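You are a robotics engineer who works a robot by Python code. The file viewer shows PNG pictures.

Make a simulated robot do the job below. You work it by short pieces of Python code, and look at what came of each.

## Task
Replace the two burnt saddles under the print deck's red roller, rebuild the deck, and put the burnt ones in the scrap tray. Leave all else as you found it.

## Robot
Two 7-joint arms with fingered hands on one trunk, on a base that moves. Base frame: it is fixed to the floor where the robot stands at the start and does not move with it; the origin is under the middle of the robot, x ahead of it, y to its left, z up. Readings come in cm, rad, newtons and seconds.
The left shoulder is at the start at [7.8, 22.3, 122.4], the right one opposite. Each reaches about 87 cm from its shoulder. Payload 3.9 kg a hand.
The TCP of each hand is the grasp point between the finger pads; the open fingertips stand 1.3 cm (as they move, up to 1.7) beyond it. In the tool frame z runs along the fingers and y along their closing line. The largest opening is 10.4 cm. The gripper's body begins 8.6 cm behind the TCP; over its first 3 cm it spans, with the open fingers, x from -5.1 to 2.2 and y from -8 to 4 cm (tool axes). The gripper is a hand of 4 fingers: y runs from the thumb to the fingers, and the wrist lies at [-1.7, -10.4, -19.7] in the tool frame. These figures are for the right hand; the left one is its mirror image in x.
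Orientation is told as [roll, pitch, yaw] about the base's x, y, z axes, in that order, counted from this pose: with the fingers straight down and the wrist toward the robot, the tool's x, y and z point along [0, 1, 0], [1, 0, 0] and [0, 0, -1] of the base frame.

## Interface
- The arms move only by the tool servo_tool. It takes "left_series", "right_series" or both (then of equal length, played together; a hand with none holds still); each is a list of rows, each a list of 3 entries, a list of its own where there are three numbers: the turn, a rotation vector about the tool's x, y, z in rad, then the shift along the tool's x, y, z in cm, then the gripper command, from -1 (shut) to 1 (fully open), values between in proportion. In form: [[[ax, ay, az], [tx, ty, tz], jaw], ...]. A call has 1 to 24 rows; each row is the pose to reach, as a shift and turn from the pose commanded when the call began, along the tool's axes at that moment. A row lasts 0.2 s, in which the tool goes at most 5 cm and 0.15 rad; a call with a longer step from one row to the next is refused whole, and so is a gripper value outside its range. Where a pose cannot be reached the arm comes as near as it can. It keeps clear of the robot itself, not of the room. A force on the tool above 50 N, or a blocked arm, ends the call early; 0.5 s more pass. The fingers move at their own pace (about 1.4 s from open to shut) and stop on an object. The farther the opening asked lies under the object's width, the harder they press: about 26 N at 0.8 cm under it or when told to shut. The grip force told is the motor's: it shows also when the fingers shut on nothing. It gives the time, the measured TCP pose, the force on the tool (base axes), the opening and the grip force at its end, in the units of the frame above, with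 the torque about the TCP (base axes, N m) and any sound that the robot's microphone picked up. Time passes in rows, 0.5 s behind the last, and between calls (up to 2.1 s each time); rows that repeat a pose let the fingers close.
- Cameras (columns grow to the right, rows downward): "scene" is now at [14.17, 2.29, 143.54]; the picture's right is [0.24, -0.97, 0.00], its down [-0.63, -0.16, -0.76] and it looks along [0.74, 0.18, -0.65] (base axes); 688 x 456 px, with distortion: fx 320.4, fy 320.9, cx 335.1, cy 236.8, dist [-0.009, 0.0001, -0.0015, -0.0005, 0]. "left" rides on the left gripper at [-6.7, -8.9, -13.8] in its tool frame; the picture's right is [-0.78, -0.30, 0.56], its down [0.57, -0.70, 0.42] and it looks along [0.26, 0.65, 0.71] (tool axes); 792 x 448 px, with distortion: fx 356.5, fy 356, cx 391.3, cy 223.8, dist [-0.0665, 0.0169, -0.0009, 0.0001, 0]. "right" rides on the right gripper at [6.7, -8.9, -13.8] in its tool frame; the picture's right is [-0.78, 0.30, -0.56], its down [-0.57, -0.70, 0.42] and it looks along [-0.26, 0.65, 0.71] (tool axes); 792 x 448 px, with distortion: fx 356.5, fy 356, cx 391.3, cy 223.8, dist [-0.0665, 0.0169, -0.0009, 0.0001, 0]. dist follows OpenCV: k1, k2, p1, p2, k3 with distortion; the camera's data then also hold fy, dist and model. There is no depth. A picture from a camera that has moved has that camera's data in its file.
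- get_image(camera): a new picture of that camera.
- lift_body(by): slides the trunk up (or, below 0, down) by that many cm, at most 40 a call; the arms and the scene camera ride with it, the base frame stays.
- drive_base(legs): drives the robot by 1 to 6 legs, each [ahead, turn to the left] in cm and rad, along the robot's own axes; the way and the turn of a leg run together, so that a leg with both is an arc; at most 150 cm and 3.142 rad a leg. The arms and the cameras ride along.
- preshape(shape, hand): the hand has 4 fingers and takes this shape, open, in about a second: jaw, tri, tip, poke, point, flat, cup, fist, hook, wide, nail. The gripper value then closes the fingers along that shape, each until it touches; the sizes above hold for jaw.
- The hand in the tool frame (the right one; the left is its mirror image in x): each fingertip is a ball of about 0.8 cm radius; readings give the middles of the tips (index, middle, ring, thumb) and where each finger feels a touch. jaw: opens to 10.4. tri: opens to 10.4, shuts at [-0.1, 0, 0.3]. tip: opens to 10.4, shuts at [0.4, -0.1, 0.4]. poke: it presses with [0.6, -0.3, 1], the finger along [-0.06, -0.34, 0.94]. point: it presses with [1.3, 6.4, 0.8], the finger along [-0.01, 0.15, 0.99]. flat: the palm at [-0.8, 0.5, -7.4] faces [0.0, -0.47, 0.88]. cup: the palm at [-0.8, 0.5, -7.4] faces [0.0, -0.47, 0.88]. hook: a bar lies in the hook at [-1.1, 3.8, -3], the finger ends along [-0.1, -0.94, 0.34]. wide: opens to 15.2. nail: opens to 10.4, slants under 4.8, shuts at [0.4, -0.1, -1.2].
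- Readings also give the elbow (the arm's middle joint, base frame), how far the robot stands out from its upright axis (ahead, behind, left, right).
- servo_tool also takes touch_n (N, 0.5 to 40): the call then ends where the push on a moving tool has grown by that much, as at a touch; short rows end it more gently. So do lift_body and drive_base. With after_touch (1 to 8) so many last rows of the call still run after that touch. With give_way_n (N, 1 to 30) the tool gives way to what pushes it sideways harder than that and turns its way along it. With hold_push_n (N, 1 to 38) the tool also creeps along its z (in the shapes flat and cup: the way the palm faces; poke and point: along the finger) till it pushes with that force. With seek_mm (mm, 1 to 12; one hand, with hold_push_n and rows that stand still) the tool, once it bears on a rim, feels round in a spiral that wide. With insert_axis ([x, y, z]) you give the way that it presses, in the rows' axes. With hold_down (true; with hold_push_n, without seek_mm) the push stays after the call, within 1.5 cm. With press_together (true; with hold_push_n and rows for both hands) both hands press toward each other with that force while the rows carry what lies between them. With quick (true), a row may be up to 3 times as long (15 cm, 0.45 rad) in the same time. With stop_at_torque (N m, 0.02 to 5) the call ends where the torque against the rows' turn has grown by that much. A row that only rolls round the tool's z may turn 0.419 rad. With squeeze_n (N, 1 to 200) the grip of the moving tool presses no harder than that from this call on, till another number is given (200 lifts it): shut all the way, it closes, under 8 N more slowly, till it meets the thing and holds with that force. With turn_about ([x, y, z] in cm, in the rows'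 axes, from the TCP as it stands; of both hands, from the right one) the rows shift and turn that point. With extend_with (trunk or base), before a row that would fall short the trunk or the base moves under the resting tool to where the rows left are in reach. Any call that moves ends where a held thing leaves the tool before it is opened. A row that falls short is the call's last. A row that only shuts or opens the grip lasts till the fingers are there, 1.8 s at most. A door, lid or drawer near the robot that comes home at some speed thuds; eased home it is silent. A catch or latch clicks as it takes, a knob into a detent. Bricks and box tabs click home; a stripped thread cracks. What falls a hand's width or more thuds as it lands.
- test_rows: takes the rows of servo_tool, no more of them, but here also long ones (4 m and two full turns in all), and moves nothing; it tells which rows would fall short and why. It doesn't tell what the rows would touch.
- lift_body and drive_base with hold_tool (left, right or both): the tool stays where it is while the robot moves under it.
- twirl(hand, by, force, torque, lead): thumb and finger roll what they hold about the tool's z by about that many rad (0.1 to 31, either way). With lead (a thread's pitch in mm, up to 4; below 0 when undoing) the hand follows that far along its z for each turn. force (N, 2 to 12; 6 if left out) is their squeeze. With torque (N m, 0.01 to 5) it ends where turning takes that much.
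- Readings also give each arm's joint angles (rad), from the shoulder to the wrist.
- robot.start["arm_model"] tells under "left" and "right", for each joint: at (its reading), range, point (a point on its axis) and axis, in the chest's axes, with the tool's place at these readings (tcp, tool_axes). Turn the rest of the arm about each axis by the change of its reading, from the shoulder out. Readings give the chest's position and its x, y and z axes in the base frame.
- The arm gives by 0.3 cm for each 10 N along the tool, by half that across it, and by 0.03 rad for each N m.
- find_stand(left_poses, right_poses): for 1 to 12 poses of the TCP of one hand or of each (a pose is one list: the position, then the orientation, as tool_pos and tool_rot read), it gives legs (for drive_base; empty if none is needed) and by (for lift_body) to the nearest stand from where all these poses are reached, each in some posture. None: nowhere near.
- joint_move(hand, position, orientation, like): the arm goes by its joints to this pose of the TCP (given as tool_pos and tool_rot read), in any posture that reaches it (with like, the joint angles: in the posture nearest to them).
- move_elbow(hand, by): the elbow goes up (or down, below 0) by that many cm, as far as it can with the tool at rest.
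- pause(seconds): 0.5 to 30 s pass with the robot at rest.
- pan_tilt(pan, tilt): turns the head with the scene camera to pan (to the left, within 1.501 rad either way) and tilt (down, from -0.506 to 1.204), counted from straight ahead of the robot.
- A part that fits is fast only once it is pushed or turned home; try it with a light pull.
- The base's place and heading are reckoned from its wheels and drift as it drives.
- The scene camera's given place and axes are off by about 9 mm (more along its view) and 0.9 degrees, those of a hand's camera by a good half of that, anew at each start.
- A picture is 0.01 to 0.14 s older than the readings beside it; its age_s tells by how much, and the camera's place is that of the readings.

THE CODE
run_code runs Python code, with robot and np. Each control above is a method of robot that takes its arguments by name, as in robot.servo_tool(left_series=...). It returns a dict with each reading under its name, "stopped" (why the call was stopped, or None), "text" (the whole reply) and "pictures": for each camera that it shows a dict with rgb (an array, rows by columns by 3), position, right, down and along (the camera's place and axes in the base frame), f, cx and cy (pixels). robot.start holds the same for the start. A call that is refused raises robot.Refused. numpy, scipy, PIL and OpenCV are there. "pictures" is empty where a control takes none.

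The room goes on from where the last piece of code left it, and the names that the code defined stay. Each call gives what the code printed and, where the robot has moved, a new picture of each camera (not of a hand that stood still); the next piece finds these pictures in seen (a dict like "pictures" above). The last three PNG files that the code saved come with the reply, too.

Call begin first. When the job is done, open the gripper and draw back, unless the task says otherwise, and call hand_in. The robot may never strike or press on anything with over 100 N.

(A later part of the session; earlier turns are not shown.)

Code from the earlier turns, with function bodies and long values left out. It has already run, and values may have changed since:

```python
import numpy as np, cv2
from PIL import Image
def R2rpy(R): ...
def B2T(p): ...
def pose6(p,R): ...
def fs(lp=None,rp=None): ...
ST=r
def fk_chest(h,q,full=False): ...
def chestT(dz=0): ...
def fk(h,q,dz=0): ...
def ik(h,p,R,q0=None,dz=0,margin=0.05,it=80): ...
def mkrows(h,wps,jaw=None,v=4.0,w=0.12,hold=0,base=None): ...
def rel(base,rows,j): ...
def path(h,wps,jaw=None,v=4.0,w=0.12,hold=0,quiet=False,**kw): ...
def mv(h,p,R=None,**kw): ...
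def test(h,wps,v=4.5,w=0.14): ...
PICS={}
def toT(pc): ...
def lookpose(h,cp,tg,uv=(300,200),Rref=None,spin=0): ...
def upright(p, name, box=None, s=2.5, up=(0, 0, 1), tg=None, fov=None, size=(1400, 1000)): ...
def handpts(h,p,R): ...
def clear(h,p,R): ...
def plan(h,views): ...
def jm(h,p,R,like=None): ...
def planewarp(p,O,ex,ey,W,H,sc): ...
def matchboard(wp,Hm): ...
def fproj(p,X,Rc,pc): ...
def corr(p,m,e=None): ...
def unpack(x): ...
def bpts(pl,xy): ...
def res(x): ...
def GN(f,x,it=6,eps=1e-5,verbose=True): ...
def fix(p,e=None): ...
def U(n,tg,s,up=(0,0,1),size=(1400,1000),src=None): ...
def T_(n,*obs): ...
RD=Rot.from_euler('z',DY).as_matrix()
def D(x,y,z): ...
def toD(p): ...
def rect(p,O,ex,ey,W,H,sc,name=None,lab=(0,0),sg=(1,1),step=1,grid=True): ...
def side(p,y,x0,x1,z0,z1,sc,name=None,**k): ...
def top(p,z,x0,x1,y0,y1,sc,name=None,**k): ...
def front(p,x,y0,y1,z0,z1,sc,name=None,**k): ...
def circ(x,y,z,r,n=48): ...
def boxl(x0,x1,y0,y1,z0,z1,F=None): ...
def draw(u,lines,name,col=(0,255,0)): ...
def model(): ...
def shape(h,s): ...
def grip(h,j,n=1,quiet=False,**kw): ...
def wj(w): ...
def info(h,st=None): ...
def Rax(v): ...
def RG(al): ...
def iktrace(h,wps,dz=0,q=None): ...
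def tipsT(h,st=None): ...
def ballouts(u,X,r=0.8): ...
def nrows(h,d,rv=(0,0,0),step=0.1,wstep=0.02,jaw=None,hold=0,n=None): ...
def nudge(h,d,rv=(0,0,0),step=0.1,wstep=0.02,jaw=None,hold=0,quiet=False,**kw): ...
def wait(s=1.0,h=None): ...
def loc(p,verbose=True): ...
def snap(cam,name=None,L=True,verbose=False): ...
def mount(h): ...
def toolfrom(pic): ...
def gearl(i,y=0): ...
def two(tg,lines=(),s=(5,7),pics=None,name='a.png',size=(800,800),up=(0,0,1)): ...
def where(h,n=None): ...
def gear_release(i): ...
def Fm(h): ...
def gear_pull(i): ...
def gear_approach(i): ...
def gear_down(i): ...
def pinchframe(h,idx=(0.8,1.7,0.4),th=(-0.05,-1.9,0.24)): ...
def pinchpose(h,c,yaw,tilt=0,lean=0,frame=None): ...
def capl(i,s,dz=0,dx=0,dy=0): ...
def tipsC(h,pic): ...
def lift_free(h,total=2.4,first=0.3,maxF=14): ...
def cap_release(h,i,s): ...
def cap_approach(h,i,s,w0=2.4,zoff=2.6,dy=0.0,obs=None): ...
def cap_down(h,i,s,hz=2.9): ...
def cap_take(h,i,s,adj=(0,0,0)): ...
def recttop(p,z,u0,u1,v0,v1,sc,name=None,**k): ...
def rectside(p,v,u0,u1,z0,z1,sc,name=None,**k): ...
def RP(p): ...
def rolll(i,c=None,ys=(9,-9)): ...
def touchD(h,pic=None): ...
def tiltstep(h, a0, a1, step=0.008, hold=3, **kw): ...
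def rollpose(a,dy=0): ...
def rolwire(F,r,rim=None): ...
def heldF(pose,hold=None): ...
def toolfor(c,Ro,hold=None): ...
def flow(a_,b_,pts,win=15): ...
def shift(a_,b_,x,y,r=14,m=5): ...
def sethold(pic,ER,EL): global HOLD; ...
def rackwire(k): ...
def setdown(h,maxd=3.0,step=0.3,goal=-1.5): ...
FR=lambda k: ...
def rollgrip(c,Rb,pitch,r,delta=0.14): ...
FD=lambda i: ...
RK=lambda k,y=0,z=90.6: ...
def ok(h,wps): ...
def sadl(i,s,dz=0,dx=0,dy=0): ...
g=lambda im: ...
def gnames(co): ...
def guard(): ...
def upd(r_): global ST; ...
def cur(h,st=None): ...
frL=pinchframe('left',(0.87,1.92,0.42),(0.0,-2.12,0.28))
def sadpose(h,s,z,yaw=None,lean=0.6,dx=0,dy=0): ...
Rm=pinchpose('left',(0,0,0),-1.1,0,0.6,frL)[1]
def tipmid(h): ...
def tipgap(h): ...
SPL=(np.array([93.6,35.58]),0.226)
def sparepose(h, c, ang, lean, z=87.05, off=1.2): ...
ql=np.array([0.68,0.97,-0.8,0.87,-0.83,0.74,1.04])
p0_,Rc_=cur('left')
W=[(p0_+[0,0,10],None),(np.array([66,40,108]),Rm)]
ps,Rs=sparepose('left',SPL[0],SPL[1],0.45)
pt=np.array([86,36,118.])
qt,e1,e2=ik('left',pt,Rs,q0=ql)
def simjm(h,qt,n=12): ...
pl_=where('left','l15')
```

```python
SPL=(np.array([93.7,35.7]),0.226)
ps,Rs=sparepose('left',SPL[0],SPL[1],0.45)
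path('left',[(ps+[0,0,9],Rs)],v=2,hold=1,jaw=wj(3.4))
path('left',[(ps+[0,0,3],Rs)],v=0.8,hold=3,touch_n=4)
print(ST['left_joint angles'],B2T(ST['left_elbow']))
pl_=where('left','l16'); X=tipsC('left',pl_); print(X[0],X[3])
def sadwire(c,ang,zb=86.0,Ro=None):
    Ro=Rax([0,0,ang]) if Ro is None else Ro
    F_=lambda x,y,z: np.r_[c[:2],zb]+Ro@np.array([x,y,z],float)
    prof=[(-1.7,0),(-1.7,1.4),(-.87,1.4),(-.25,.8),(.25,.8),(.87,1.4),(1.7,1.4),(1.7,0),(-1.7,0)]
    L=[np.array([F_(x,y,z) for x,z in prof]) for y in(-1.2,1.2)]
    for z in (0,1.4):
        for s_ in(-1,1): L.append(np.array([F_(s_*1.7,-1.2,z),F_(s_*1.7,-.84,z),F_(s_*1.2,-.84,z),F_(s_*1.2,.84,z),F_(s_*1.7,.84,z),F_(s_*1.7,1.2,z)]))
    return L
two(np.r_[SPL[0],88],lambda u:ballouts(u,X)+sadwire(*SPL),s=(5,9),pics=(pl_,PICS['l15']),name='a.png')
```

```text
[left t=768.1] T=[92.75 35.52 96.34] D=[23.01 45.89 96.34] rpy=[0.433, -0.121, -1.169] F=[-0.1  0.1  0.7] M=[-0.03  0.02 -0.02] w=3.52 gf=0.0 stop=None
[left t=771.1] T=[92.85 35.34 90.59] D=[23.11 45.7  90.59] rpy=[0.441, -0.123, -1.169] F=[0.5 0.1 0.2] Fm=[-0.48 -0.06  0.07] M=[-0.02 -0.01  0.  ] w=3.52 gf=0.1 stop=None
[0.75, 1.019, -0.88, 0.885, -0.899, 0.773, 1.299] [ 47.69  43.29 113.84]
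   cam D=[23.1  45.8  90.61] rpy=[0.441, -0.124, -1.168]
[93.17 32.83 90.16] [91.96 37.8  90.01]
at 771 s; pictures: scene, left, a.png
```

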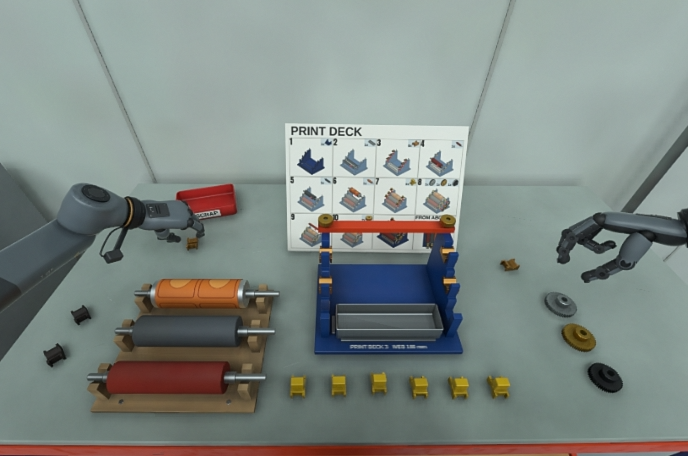

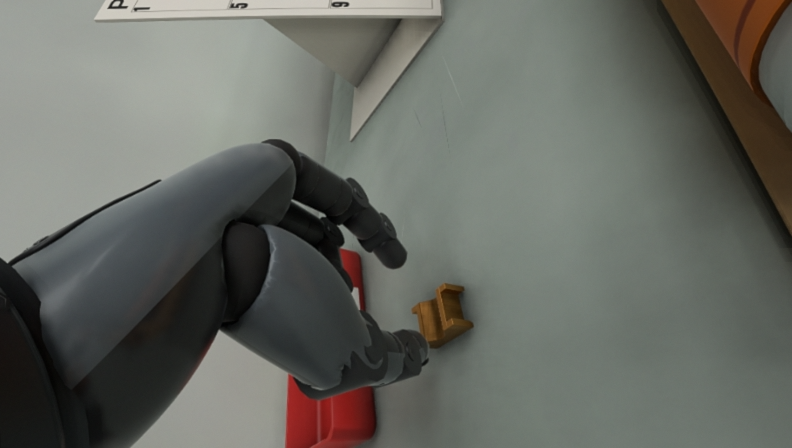

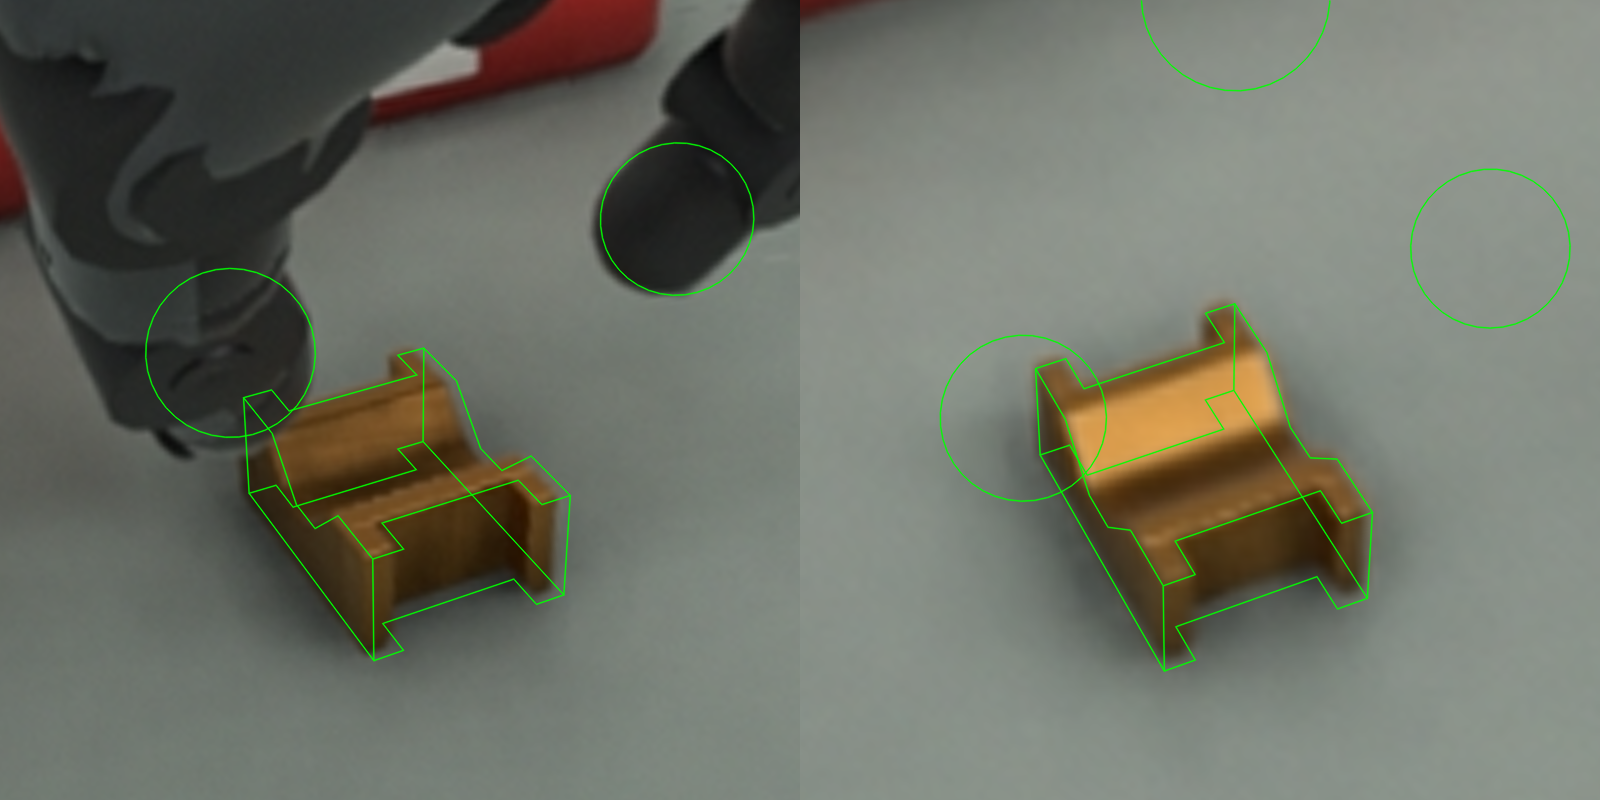

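```python
SPL=(np.array([93.72,35.82]),0.226)
e_=np.array([np.cos(SPL[1]),np.sin(SPL[1])]); tgt_=SPL[0]-1.2*e_
m=(X[0]+X[3])/2; d_=np.r_[tgt_-m[:2],-1.3]
nudge('left',RD.T@d_,step=0.2,hold=2,jaw=wj(3.1),touch_n=3)
pl_=where('left'); X=tipsC('left',pl_); print(X[0],X[3]); m=(X[0]+X[3])/2
nudge('left',RD.T@np.r_[(tgt_-m[:2])*0.7,-1.0],step=0.12,hold=1,touch_n=2.5)
if not ST['stopped']: nudge('left',(0,0,-1.0),step=0.06,touch_n=2)
wait(0.6,'left'); p_,R_=cur('left'); print([None if t is None else (p_+R_@np.array(t)).round(2) for t in (ST.get('left_touch') or [])])
pl_=where('left'); X=tipsC('left',pl_); print(X[0],X[3])
two(np.r_[SPL[0],87],lambda u:ballouts(u,X)+sadwire(*SPL),s=(5,5),pics=(pl_,PICS['l16']),name='a.png')
```

```text
[left t=773.2] T=[92.75 35.67 89.31] D=[23.01 46.03 89.31] rpy=[0.441, -0.123, -1.169] F=[-0.5  0.5  0.5] Fm=[0.41 0.75 0.13] M=[ 0.01 -0.    0.04] w=3.05 gf=0.0 stop=None
   cam D=[23.09 46.04 89.38] rpy=[0.442, -0.123, -1.169]
[93.19 33.21 88.98] [91.96 37.8  88.82]
[left t=775.5] T=[92.81 35.67 88.3 ] D=[23.07 46.04 88.3 ] rpy=[0.441, -0.123, -1.169] F=[-0.  -0.5  0.3] M=[0.02 0.04 0.  ] w=3.05 gf=0.1 stop=None
   >> stopped in row 15 (left hand): the force on the tool changed by as much as was asked; the commanded pose now lies on the row's line, as far along as the tool got
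[left t=779.0] T=[92.87 35.69 87.75] D=[23.13 46.06 87.75] rpy=[0.441, -0.121, -1.169] F=[-0.4 -0.3  2.4] M=[0.02 0.05 0.01] w=2.84 gf=0.1 stop=stopped in row 15 (left hand): the force on the tool changed by as much as was asked; the commanded pose now lies on the row's line, as far along as the tool got
[left t=779.6] T=[92.9  35.73 87.7 ] D=[23.16 46.09 87.7 ] rpy=[0.441, -0.121, -1.169] F=[1.  0.5 0.6] Fm=[ 0.23 -0.08  1.37] M=[-0.01 -0.02 -0.03] w=3.09 gf=0.2 stop=None
[None, None, None, array([92.03, 38.2 , 86.02])]
   cam D=[23.26 46.08 87.67] rpy=[0.443, -0.122, -1.169]
[93.36 33.26 87.26] [92.13 37.85 87.12]
at 780 s; pictures: scene, left, a.png
```

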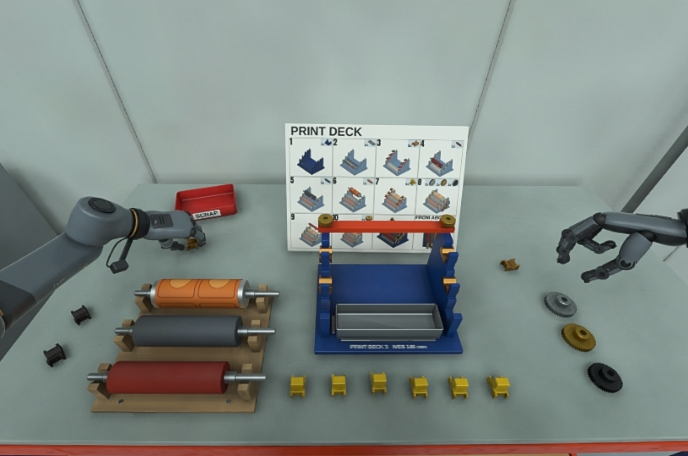

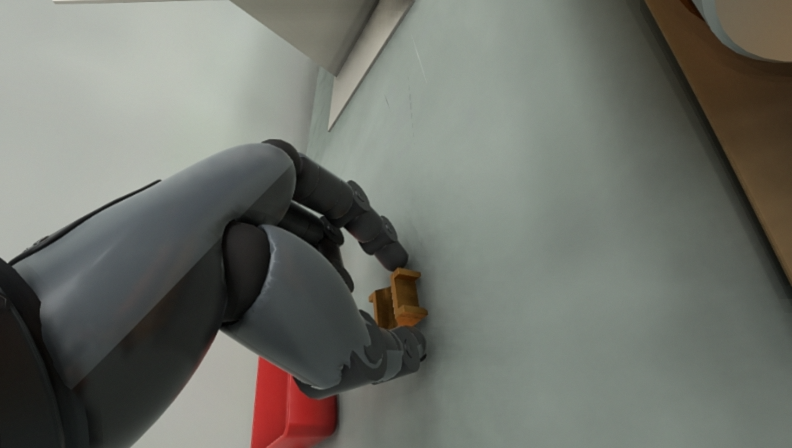

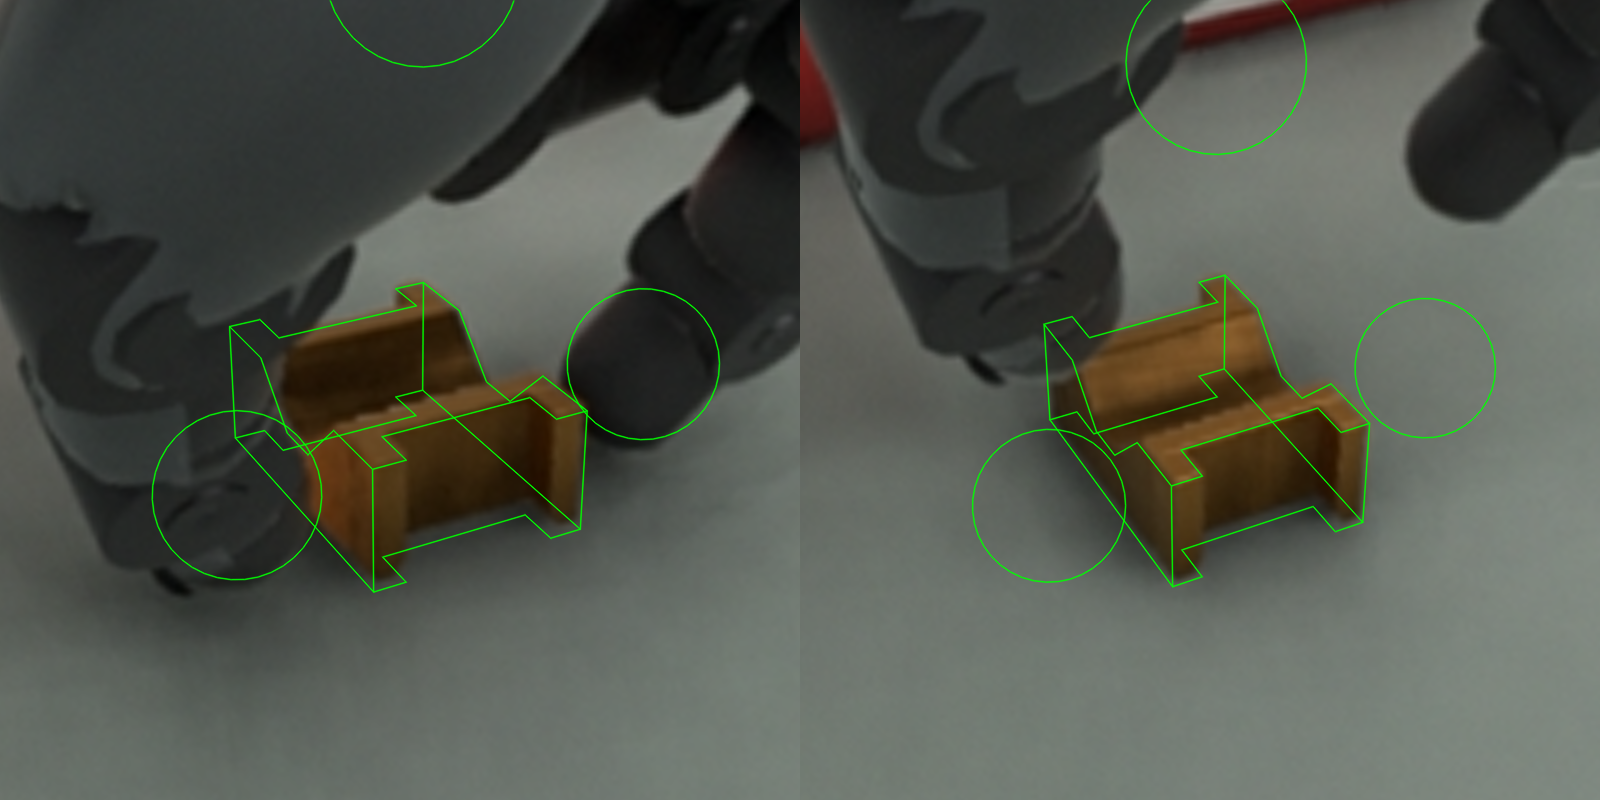

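```python
e3=np.r_[e_,0]
nudge('left',RD.T@(-0.17*e3+[0,0,0.15]),rv=RD.T@e3*0.05,step=0.08,hold=2)
nudge('left',(0,0,-0.6),step=0.05,touch_n=2.5); wait(0.6,'left'); p_,R_=cur('left'); print([None if t is None else (p_+R_@np.array(t)).round(2) for t in (ST.get('left_touch') or [])])
pl_=where('left'); X=tipsC('left',pl_); print(X[0],X[3],((X[0]+X[3])[:2]/2-SPL[0])@e_)
nudge('left',(0,0,-0.08),step=0.05,jaw=-1,hold=5,squeeze_n=7)
p_,R_=cur('left'); print([None if t is None else (p_+R_@np.array(t)).round(2) for t in (ST.get('left_touch') or [])],tipgap('left'))
pl_=where('left'); X=tipsC('left',pl_); print(X[0],X[3])
two(np.r_[SPL[0],87],lambda u:ballouts(u,X)+sadwire(*SPL),s=(5,5),pics=(pl_,PICS['l16']),name='a.png')
```

```text
[left t=780.6] T=[92.56 35.64 87.77] D=[22.83 46.01 87.77] rpy=[0.443, -0.076, -1.166] F=[-0.  -0.5 -0.1] Fm=[ 0.36  0.66 -0.26] M=[ 0.02  0.02 -0.03] w=2.96 gf=0.2 stop=None
   >> stopped in row 9 (left hand): the force on the tool changed by as much as was asked; the commanded pose now lies on the row's line, as far along as the tool got
[left t=782.8] T=[92.66 35.56 87.57] D=[22.93 45.92 87.57] rpy=[0.443, -0.076, -1.166] F=[0.2 0.9 1.2] M=[-0.03 -0.02  0.  ] w=2.96 gf=0.1 stop=stopped in row 9 (left hand): the force on the tool changed by as much as was asked; the commanded pose now lies on the row's line, as far along as the tool got
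[left t=783.4] T=[92.53 35.57 87.6 ] D=[22.8  45.94 87.6 ] rpy=[0.443, -0.075, -1.167] F=[-1.3 -0.4  0.4] Fm=[-0.09  0.32  0.96] M=[-0.04 -0.01  0.02] w=3.13 gf=0.1 stop=None
[array([92.89, 33.07, 86.03]), None, None, None]
   cam D=[22.97 46.06 87.55] rpy=[0.445, -0.075, -1.168]
[93.06 33.25 87.03] [91.83 37.84 87.1 ] -1.3041574275439585
[left t=785.6] T=[92.59 35.68 87.7 ] D=[22.85 46.05 87.7 ] rpy=[0.444, -0.078, -1.167] F=[-0.  -0.8  4. ] Fm=[ 1.6  -0.92  3.85] M=[-0.11 -0.05  0.02] w=1.77 gf=7.3 stop=None
[array([92.73, 34.19, 86.76]), None, None, array([92.22, 36.86, 87.33])] 3.626320449160554
   cam D=[22.9  45.99 87.65] rpy=[0.445, -0.079, -1.167]
[92.87 33.79 87.13] [92.1  37.33 87.33]
at 786 s; pictures: scene, left, a.png
```

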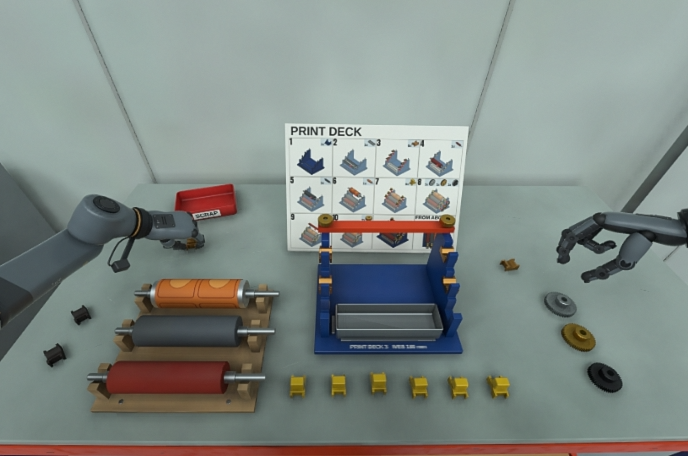

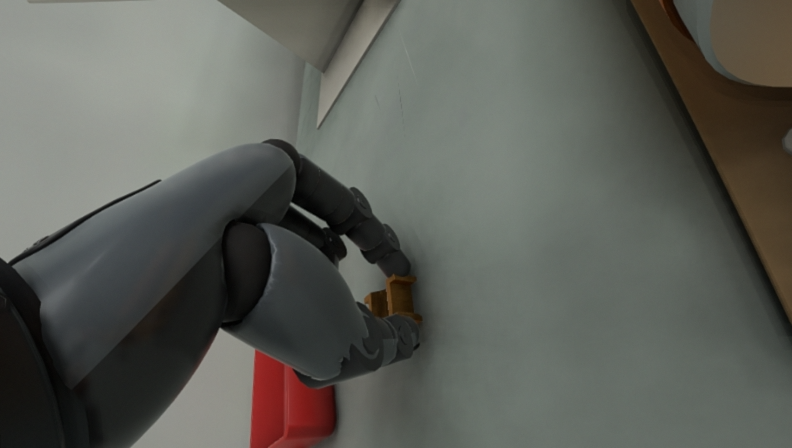

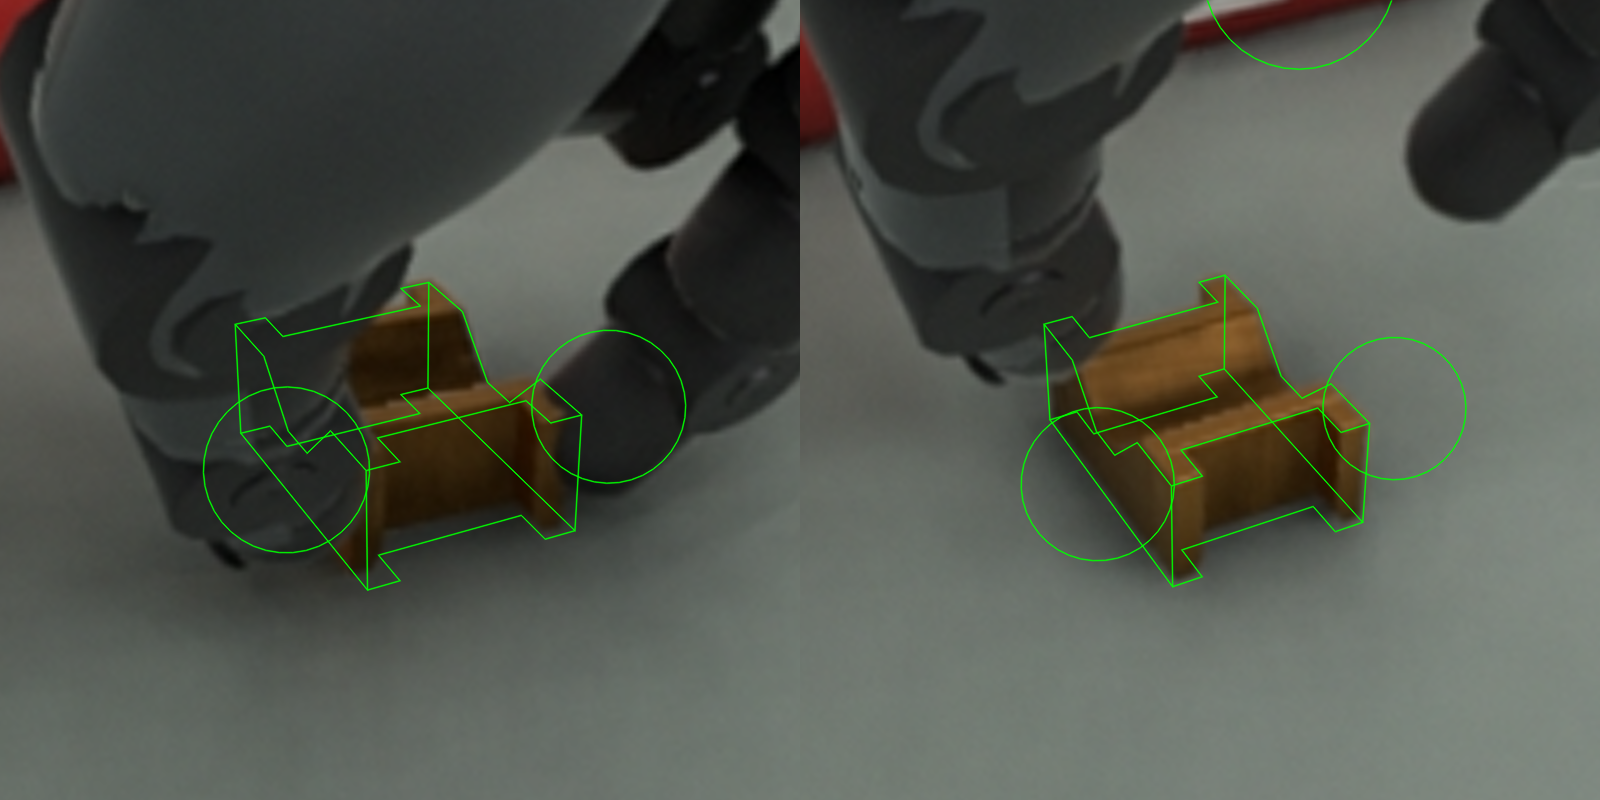

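```python
grip('left',wj(2.75),n=2)
nudge('left',RD.T@(0.05*e3+[0,0.05,0.12]),rv=-RD.T@e3*0.055,step=0.08,hold=2)
nudge('left',(0,0,-0.6),step=0.05,touch_n=4); wait(0.6,'left'); p_,R_=cur('left'); print([None if t is None else (p_+R_@np.array(t)).round(2) for t in (ST.get('left_touch') or [])])
pl_=where('left'); X=tipsC('left',pl_); print(X[0],X[3],((X[0]+X[3])[:2]/2-SPL[0])@e_,tipgap('left'))
nudge('left',(0,0,-0.1),step=0.05,jaw=-1,hold=5,squeeze_n=7)
p_,R_=cur('left'); print([None if t is None else (p_+R_@np.array(t)).round(2) for t in (ST.get('left_touch') or [])],tipgap('left'))
pl_=where('left'); X=tipsC('left',pl_); print(X[0],X[3])
two(np.r_[SPL[0],87],lambda u:ballouts(u,X)+sadwire(*SPL),s=(5,5),pics=(pl_,PICS['l16']),name='a.png')
```

```text
[left t=787.6] T=[92.59 35.67 87.69] D=[22.86 46.04 87.69] rpy=[0.442, -0.079, -1.168] F=[-0.6 -0.4 -0.1] Fm=[0.16 0.05 0.73] M=[ 0.03 -0.02  0.  ] w=2.85 gf=0.1 stop=None
   tips [[-0.92, 2.2, 0.37], [1.13, -0.17, -5.65], [2.93, -0.41, -6.49], [0.1, -2.29, 0.3]]
[left t=788.7] T=[92.65 35.76 87.64] D=[22.91 46.13 87.64] rpy=[0.442, -0.129, -1.169] F=[0.5 0.8 1.5] Fm=[0.29 0.46 1.7 ] M=[ 0.05  0.03 -0.02] w=2.77 gf=0.1 stop=None
   >> stopped in row 8 (left hand): the force on the tool changed by as much as was asked; the commanded pose now lies on the row's line, as far along as the tool got
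[left t=790.8] T=[92.63 35.8  87.67] D=[22.9  46.17 87.67] rpy=[0.448, -0.124, -1.164] F=[1.  0.5 4.1] M=[ 0.11  0.01 -0.02] w=2.52 gf=0.1 stop=stopped in row 8 (left hand): the force on the tool changed by as much as was asked; the commanded pose now lies on the row's line, as far along as the tool got
[left t=791.4] T=[92.66 35.78 87.63] D=[22.92 46.14 87.63] rpy=[0.436, -0.127, -1.164] F=[0.1 0.8 1.7] Fm=[0.7  0.43 3.01] M=[ 0.08  0.02 -0.05] w=2.95 gf=0.1 stop=None
[None, None, None, array([91.82, 38.11, 85.88])]
   cam D=[23.02 46.2  87.79] rpy=[0.436, -0.129, -1.163]
[93.1  33.54 87.36] [91.85 37.84 87.25] -1.2419647599436394 4.478705170024033
[left t=793.5] T=[92.68 35.73 87.5 ] D=[22.95 46.09 87.5 ] rpy=[0.436, -0.127, -1.164] F=[-0.3  0.7  2.5] Fm=[0.11 0.44 2.72] M=[0.07 0.02 0.01] w=2.02 gf=7.1 stop=None
[array([92.77, 34.61, 86.96]), None, None, array([92.2 , 37.22, 86.68])] 3.638914673360726
   cam D=[22.86 46.11 87.51] rpy=[0.439, -0.128, -1.164]
[92.72 34.05 87.04] [92.05 37.63 87.04]
at 794 s; pictures: scene, a.png
```

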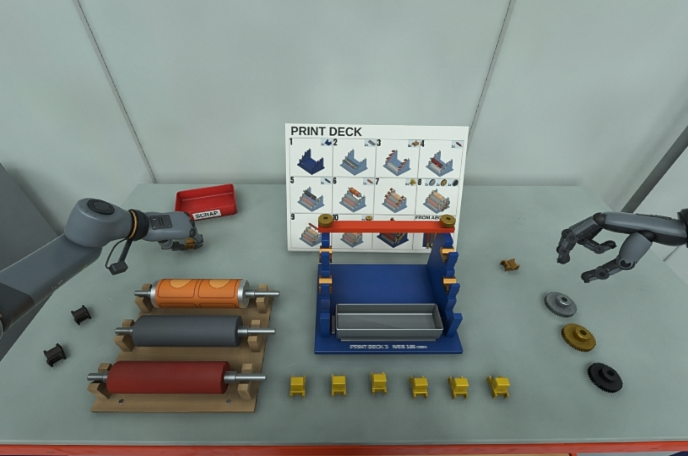

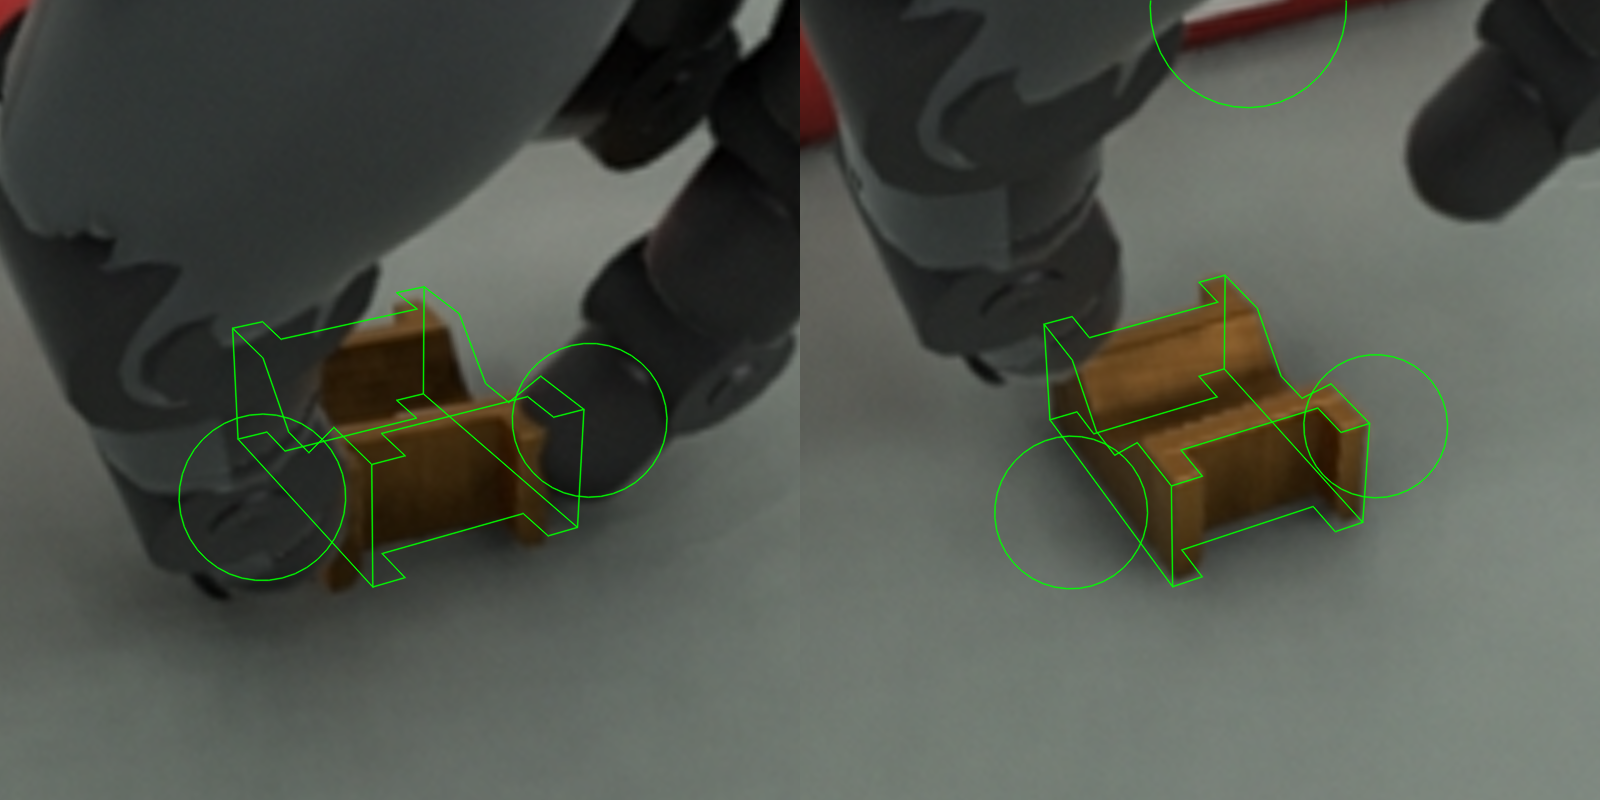

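```python
nudge('left',(0,0,0.15),step=0.08,hold=3,squeeze_n=13)
nudge('left',(0,0,3),step=0.25,hold=4); print(tipgap('left'),ST['left_touch'],ST['left_fingertips'])
pl_=where('left','l17'); X=tipsC('left',pl_); print(X[0],X[3])
m=(X[0]+X[3])/2; yv=(X[3]-X[0]); yv/=np.linalg.norm(yv); print(yv)
xv=np.cross(yv,[0,0,1]); xv/=np.linalg.norm(xv); Ro=np.array([xv,yv,np.cross(xv,yv)]).T
cb=m+Ro@np.array([1.2,0,-1.04])
u=upright(pl_,None,tg=m,s=7,size=(1100,900)); draw(u,ballouts(u,X)+sadwire(cb,0,cb[2],Ro),'a.png');
```

```text
[left t=794.6] T=[92.69 35.68 87.54] D=[22.95 46.05 87.54] rpy=[0.437, -0.13, -1.165] F=[-0.  -0.1  2.4] Fm=[ 0.33 -0.03  0.84] M=[ 0.02  0.02 -0.04] w=1.8 gf=5.7 stop=None
[left t=797.9] T=[92.59 35.68 90.62] D=[22.85 46.05 90.62] rpy=[0.434, -0.129, -1.163] F=[ 0.6 -0.2  0.3] Fm=[ 0.29  0.15 -0.78] M=[-0.01  0.    0.01] w=1.85 gf=12.7 stop=None
3.5702100778525625 [[-0.7, 0.98, 0.44], None, None, [-0.05, -1.34, 0.38]] [[-0.79, 1.53, 0.37], [1.07, -0.33, -5.69], [2.96, -0.47, -6.46], [0.09, -1.93, 0.35]]
   cam D=[22.74 46.08 90.59] rpy=[0.436, -0.128, -1.164]
[92.6  34.02 90.13] [91.94 37.53 90.07]
[-0.18  0.98 -0.02]
at 798 s; pictures: scene, left, a.png
```

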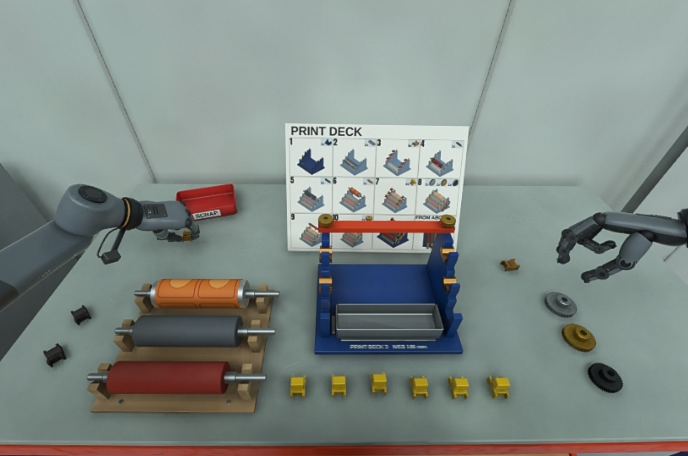

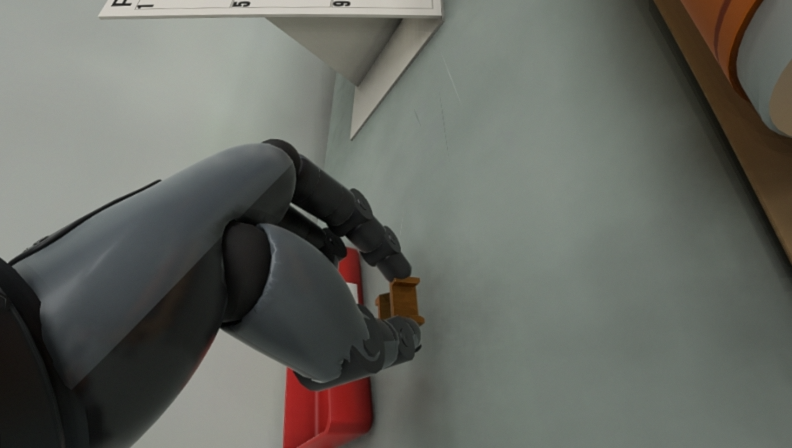

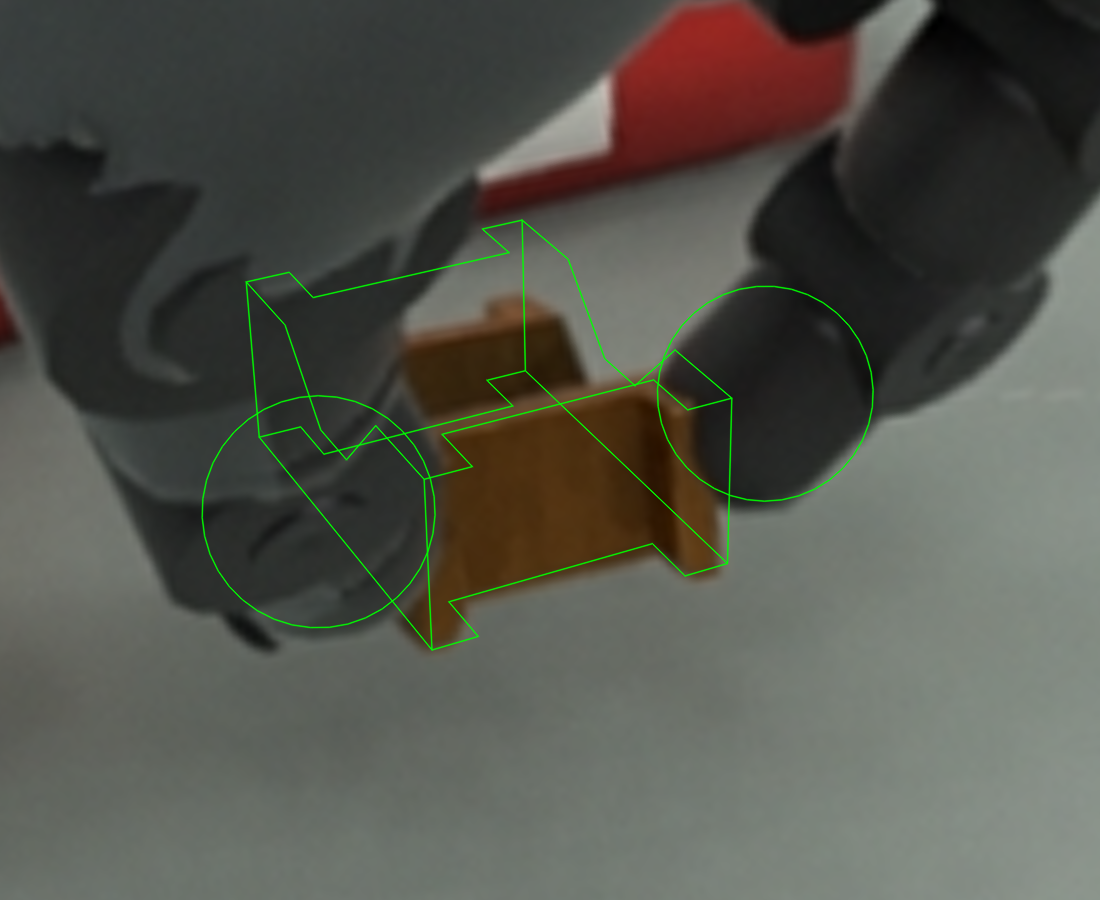

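```python
wait(4,'left')
pl_=where('left'); X=tipsC('left',pl_)
ims=[]
for pc in (PICS['l17'],pl_):
    Ro2=Ro@Rax([0,0.25,0]); cb=m+Ro2@np.array([1.3,0.08,-1.04])
    u=upright(pc,None,tg=m,s=7,size=(800,800)); ims.append(draw(u,sadwire(cb,0,cb[2],Ro2),'a.png'))
Image.fromarray(np.hstack(ims)).save('a.png')
```

```text
[left t=801.9] T=[92.58 35.67 90.61] D=[22.85 46.04 90.61] rpy=[0.434, -0.129, -1.164] F=[-0.3  0.1 -0.5] Fm=[ 0.06  0.08 -0.73] M=[ 0.02 -0.01  0.01] w=1.77 gf=12.8 stop=None
   cam D=[22.74 46.07 90.59] rpy=[0.436, -0.128, -1.164]
at 802 s; pictures: scene, a.png
```

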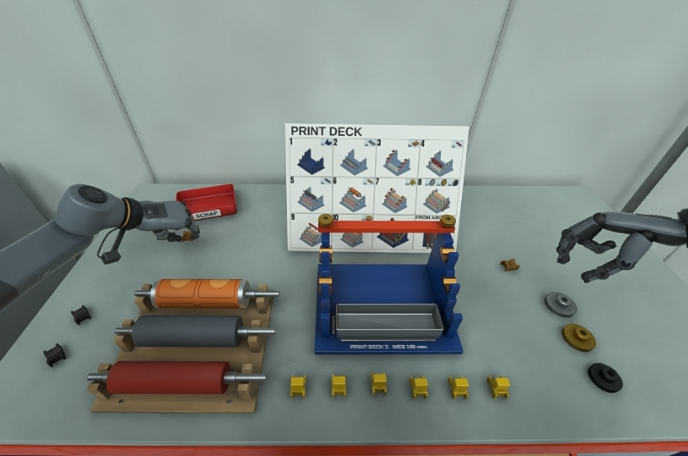

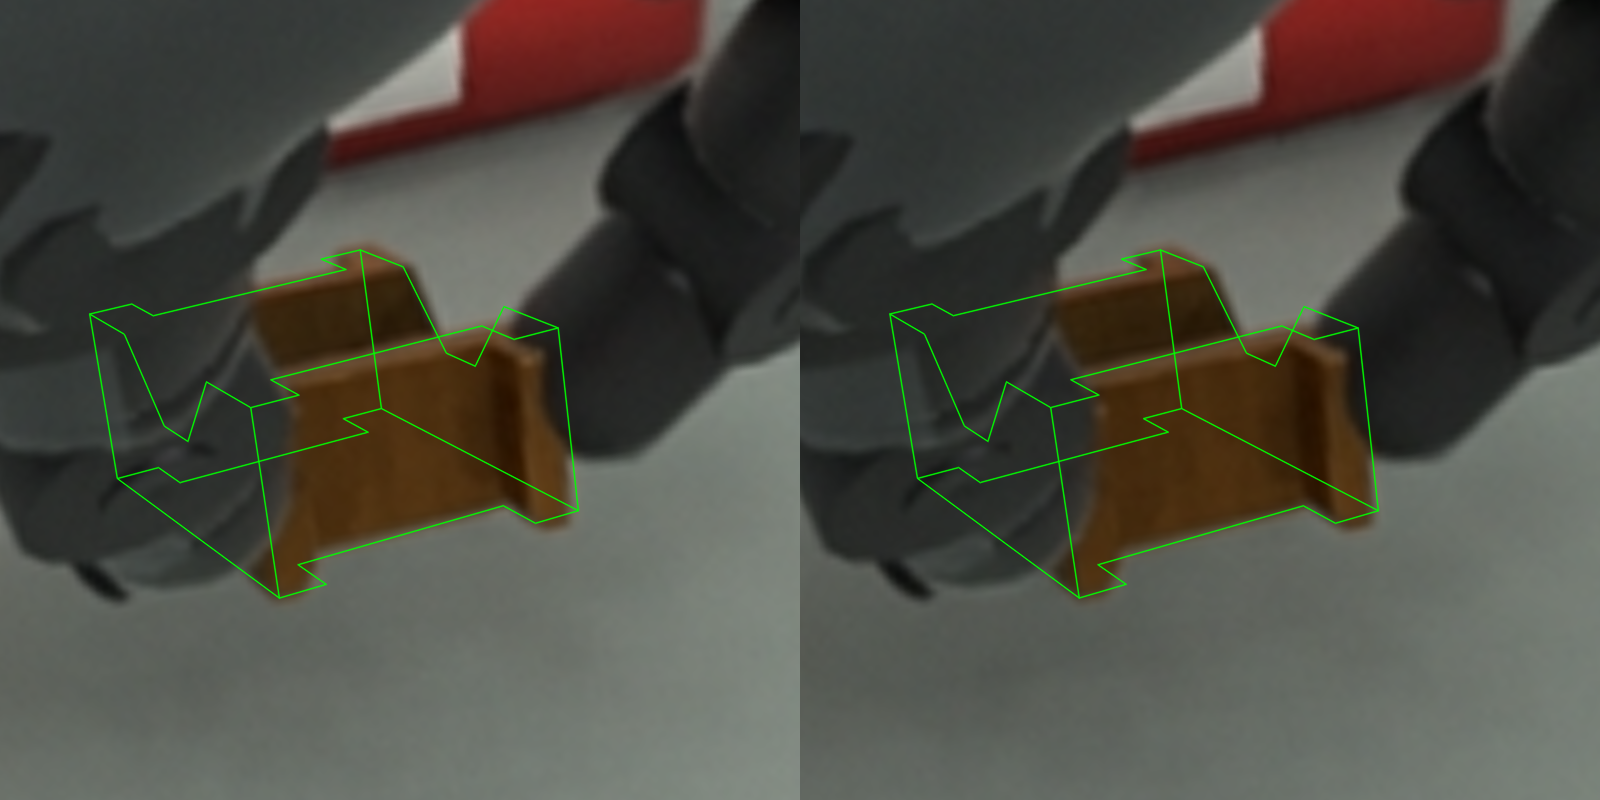

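```python
p0_,Rc_=cur('left')
pa,Ra=sadpose('left',1,92.15,lean=0.65,dx=-1.25)
Rm2=pinchpose('left',(0,0,0),-1.45,0,0.55,frL)[1]
W=[(p0_+[0,0,6],None),(p0_+[-3,-2,13],None),(np.array([76,18,105]),Rm2),(pa+[-2,2,12],Ra),(pa+[-1,0,6],Ra),(pa,Ra)]
test('left',W)
q=np.array(ST['left_joint angles']); rows,_=mkrows('left',W,v=3,w=0.1)
for P_,R_ in rows[::2]:
    q,e1,e2=ik('left',P_,R_,q0=q); print(P_.round(0),q.round(2),round(e1,2),fk('left',q)[2][3].round(0))
```

```text
every row is in reach
left fingertips at the last pose, as now bent (base frame): [[66.2, 18.8, 91.9], [63.1, 20.3, 97.6], [63.9, 21.3, 99.2], [65.3, 22.3, 92.0]]
[93. 36. 94.] [ 0.77  1.08 -0.88  0.94 -0.9   0.79  1.36] 0.0 [ 47.  44. 115.]
[92. 35. 99.] [ 0.8   1.2  -0.88  1.09 -0.93  0.81  1.5 ] 0.0 [ 46.  46. 118.]
[ 90.  34. 104.] [ 0.82  1.32 -0.87  1.26 -0.96  0.81  1.63] 0.0 [ 44.  48. 121.]
[ 86.  29. 104.] [ 0.75  1.43 -0.85  1.52 -1.    0.68  1.74] 0.0 [ 42.  49. 122.]
[ 82.  25. 104.] [ 0.72  1.52 -0.86  1.75 -1.07  0.57  1.86] 0.0 [ 40.  50. 124.]
[ 78.  20. 105.] [ 0.75  1.59 -0.89  1.94 -1.2   0.48  2.04] 0.0 [ 39.  50. 126.]
[ 74.  16. 105.] [ 0.83  1.61 -0.95  2.09 -1.43  0.44  2.31] 0.0 [ 39.  50. 127.]
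[ 71.  11. 105.] [ 0.92  1.56 -0.98  2.22 -1.75  0.47  2.66] 0.0 [ 41.  49. 127.]
[ 68.   6. 105.] [ 0.96  1.44 -0.95  2.33 -2.05  0.59  2.95] 0.0 [ 43.  48. 125.]
[ 67.   3. 103.] [ 0.68  1.19 -0.72  2.34 -2.22  0.79  2.9 ] 0.0 [ 45.  47. 117.]
[68.  1. 99.] [ 0.65  1.09 -0.8   2.28 -2.36  0.76  2.91] 0.0 [ 45.  45. 114.]
[69.  1. 95.] [ 0.6   1.06 -0.86  2.21 -2.45  0.69  2.89] 0.0 [ 45.  45. 112.]
at 802 s; pictures: scene
```

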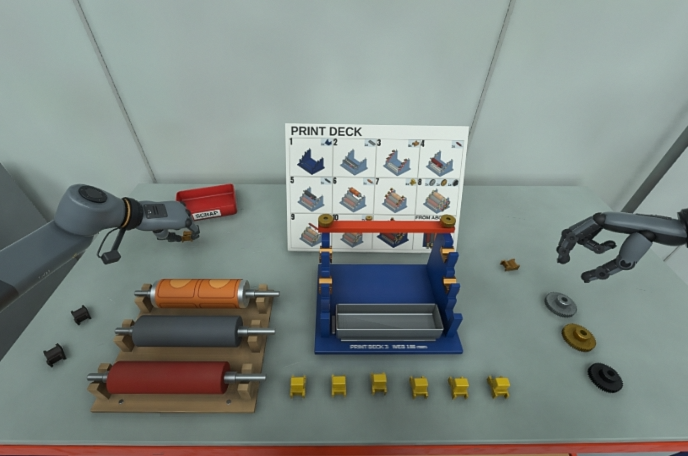

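```python
path('left',W[:3],v=1.8,w=0.05,hold=1); print(ST['left_joint angles'],B2T(ST['left_elbow']),tipgap('left'))
assert tipgap('left')>3.3 and not ST['stopped'] and ok('left',W[3:])
path('left',W[3:4],v=1.2,w=0.04,hold=2); print(ST['left_joint angles'],B2T(ST['left_elbow']),tipgap('left'))
```

```text
[left t=806.7] T=[ 75.98  18.06 104.71] D=[  6.09  28.57 104.71] rpy=[0.529, -0.141, -1.285] F=[-0.2  0.3 -0.1] M=[ 0.01  0.03 -0.01] w=1.81 gf=13.2 stop=None
[0.78, 1.614, -0.92, 2.025, -1.3, 0.449, 2.164] [ 38.66  49.74 126.39] 3.5702100778525625
[left t=810.1] T=[ 66.89   3.35 104.7 ] D=[ -3.12  13.93 104.7 ] rpy=[0.642, -0.152, -1.409] F=[ 0.8  0.2 -0.3] Fm=[-0.02 -0.49 -0.98] M=[0.03 0.   0.  ] w=1.71 gf=12.7 stop=None
[0.819, 1.297, -0.796, 2.372, -2.171, 0.744, 2.983] [ 44.75  47.24 120.9 ] 3.5158782686549315
at 810 s; pictures: scene, left
```

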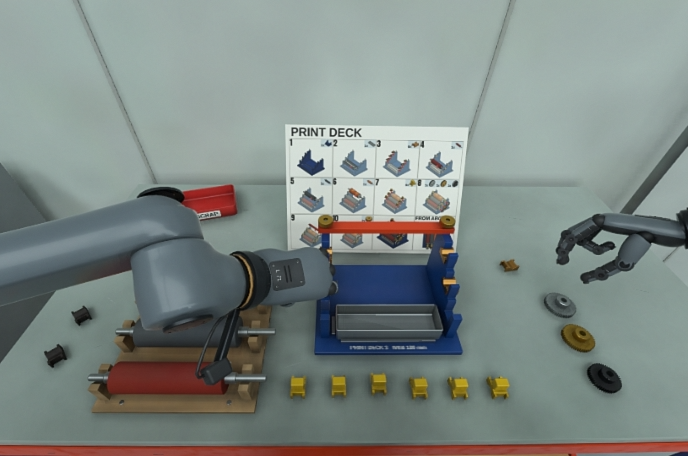

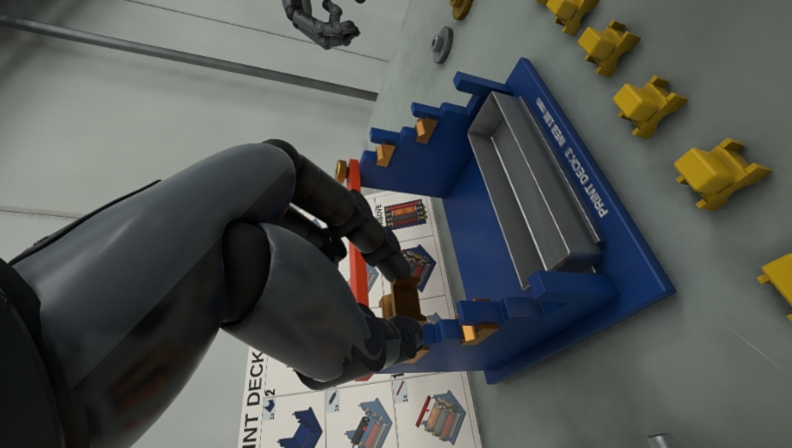

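```python
upd(robot.lift_body(by=6)); print(ST['chest position'])
pO,RO=lookpose('right',D(-7,-30,112),D(0,12,94),(215,130),spin=-0.3); print(toD(pO),R2rpy(RO))
pO,RO=cur('right',PICS['r13']['st']); pO=pO+[0,0,1.5]
W=[(pO+[0,-4,5],RO),(pO,RO)]; assert ok('right',W); path('right',W,v=2.5,w=0.07,hold=1)
W=[(pa+[-2,0,11],Ra),(pa+[-0.6,0,5.0],Ra)]
assert ok('left',W+[(pa,Ra)])
path('left',W[:1],v=1.2,w=0.04,hold=1); print(ST['left_joint angles'],B2T(ST['left_elbow']))
path('left',W[1:],v=0.6,w=0.04,hold=3,touch_n=3); print(ST['left_joint angles'],B2T(ST['left_elbow']),tipgap('left'))
pl_=where('left','l18'); pr=snap('right','r18'); X=tipsC('left',pl_); print([toD(x) for x in X],pr.get('loc'))
m=(X[0]+X[3])/2; Ro=RD.copy(); cb=m+Ro@np.array([1.3,0.0,-1.04])
TG=D(0,12,95.5); UU=[upright(pr,None,tg=TG,s=13,size=(800,900)),upright(pl_,None,tg=TG,s=5,size=(800,900))]
Image.fromarray(np.hstack([draw(u,sadwire(cb,0,cb[2],Ro),'a.png') for u in UU])).save('a.png')
Image.fromarray(np.hstack([u['rgb'] for u in UU])).save('b.png')
```

```text
[21.14, 6.07, 129.11]
[  1.69 -21.17  99.49] [ 0.5  -0.26  0.74]
[right t=813.1] T=[ 71.66 -34.48  98.61] D=[  1.33 -23.93  98.61] rpy=[0.463, -0.151, 0.59] F=[0.1 0.2 0.3] M=[ 0.   -0.02  0.04] w=2.57 gf=0.0 stop=None
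[left t=814.9] T=[ 67.11   1.29 103.65] D=[ -2.92  11.88 103.65] rpy=[0.64, -0.151, -1.419] F=[ 0.2  0.9 -0.1] M=[-0.01  0.   -0.01] w=1.79 gf=12.9 stop=None
[0.539, 1.051, -0.738, 2.297, -2.396, 0.789, 2.845] [ 43.76  44.79 117.11]
[left t=818.1] T=[68.06  1.45 97.75] D=[-1.97 12.02 97.75] rpy=[0.636, -0.152, -1.408] F=[-0.2 -0.3 -1.4] Fm=[-0.25  0.06 -0.74] M=[-0.    0.02 -0.01] w=1.82 gf=13.1 stop=None
[0.269, 0.848, -0.639, 2.161, -2.456, 0.742, 2.555] [ 38.4   42.27 110.41] 3.436364357864282
   cam* D=[-1.93 12.08 97.65] rpy=[0.638, -0.153, -1.41]
[array([-2.09, 10.41, 97.12]), array([ -4.6 ,  12.81, 102.74]), array([ -3.62,  13.36, 104.44]), array([-2.08, 13.85, 97.21])] True
at 818 s; pictures: scene, right, left, a.png, b.png
```

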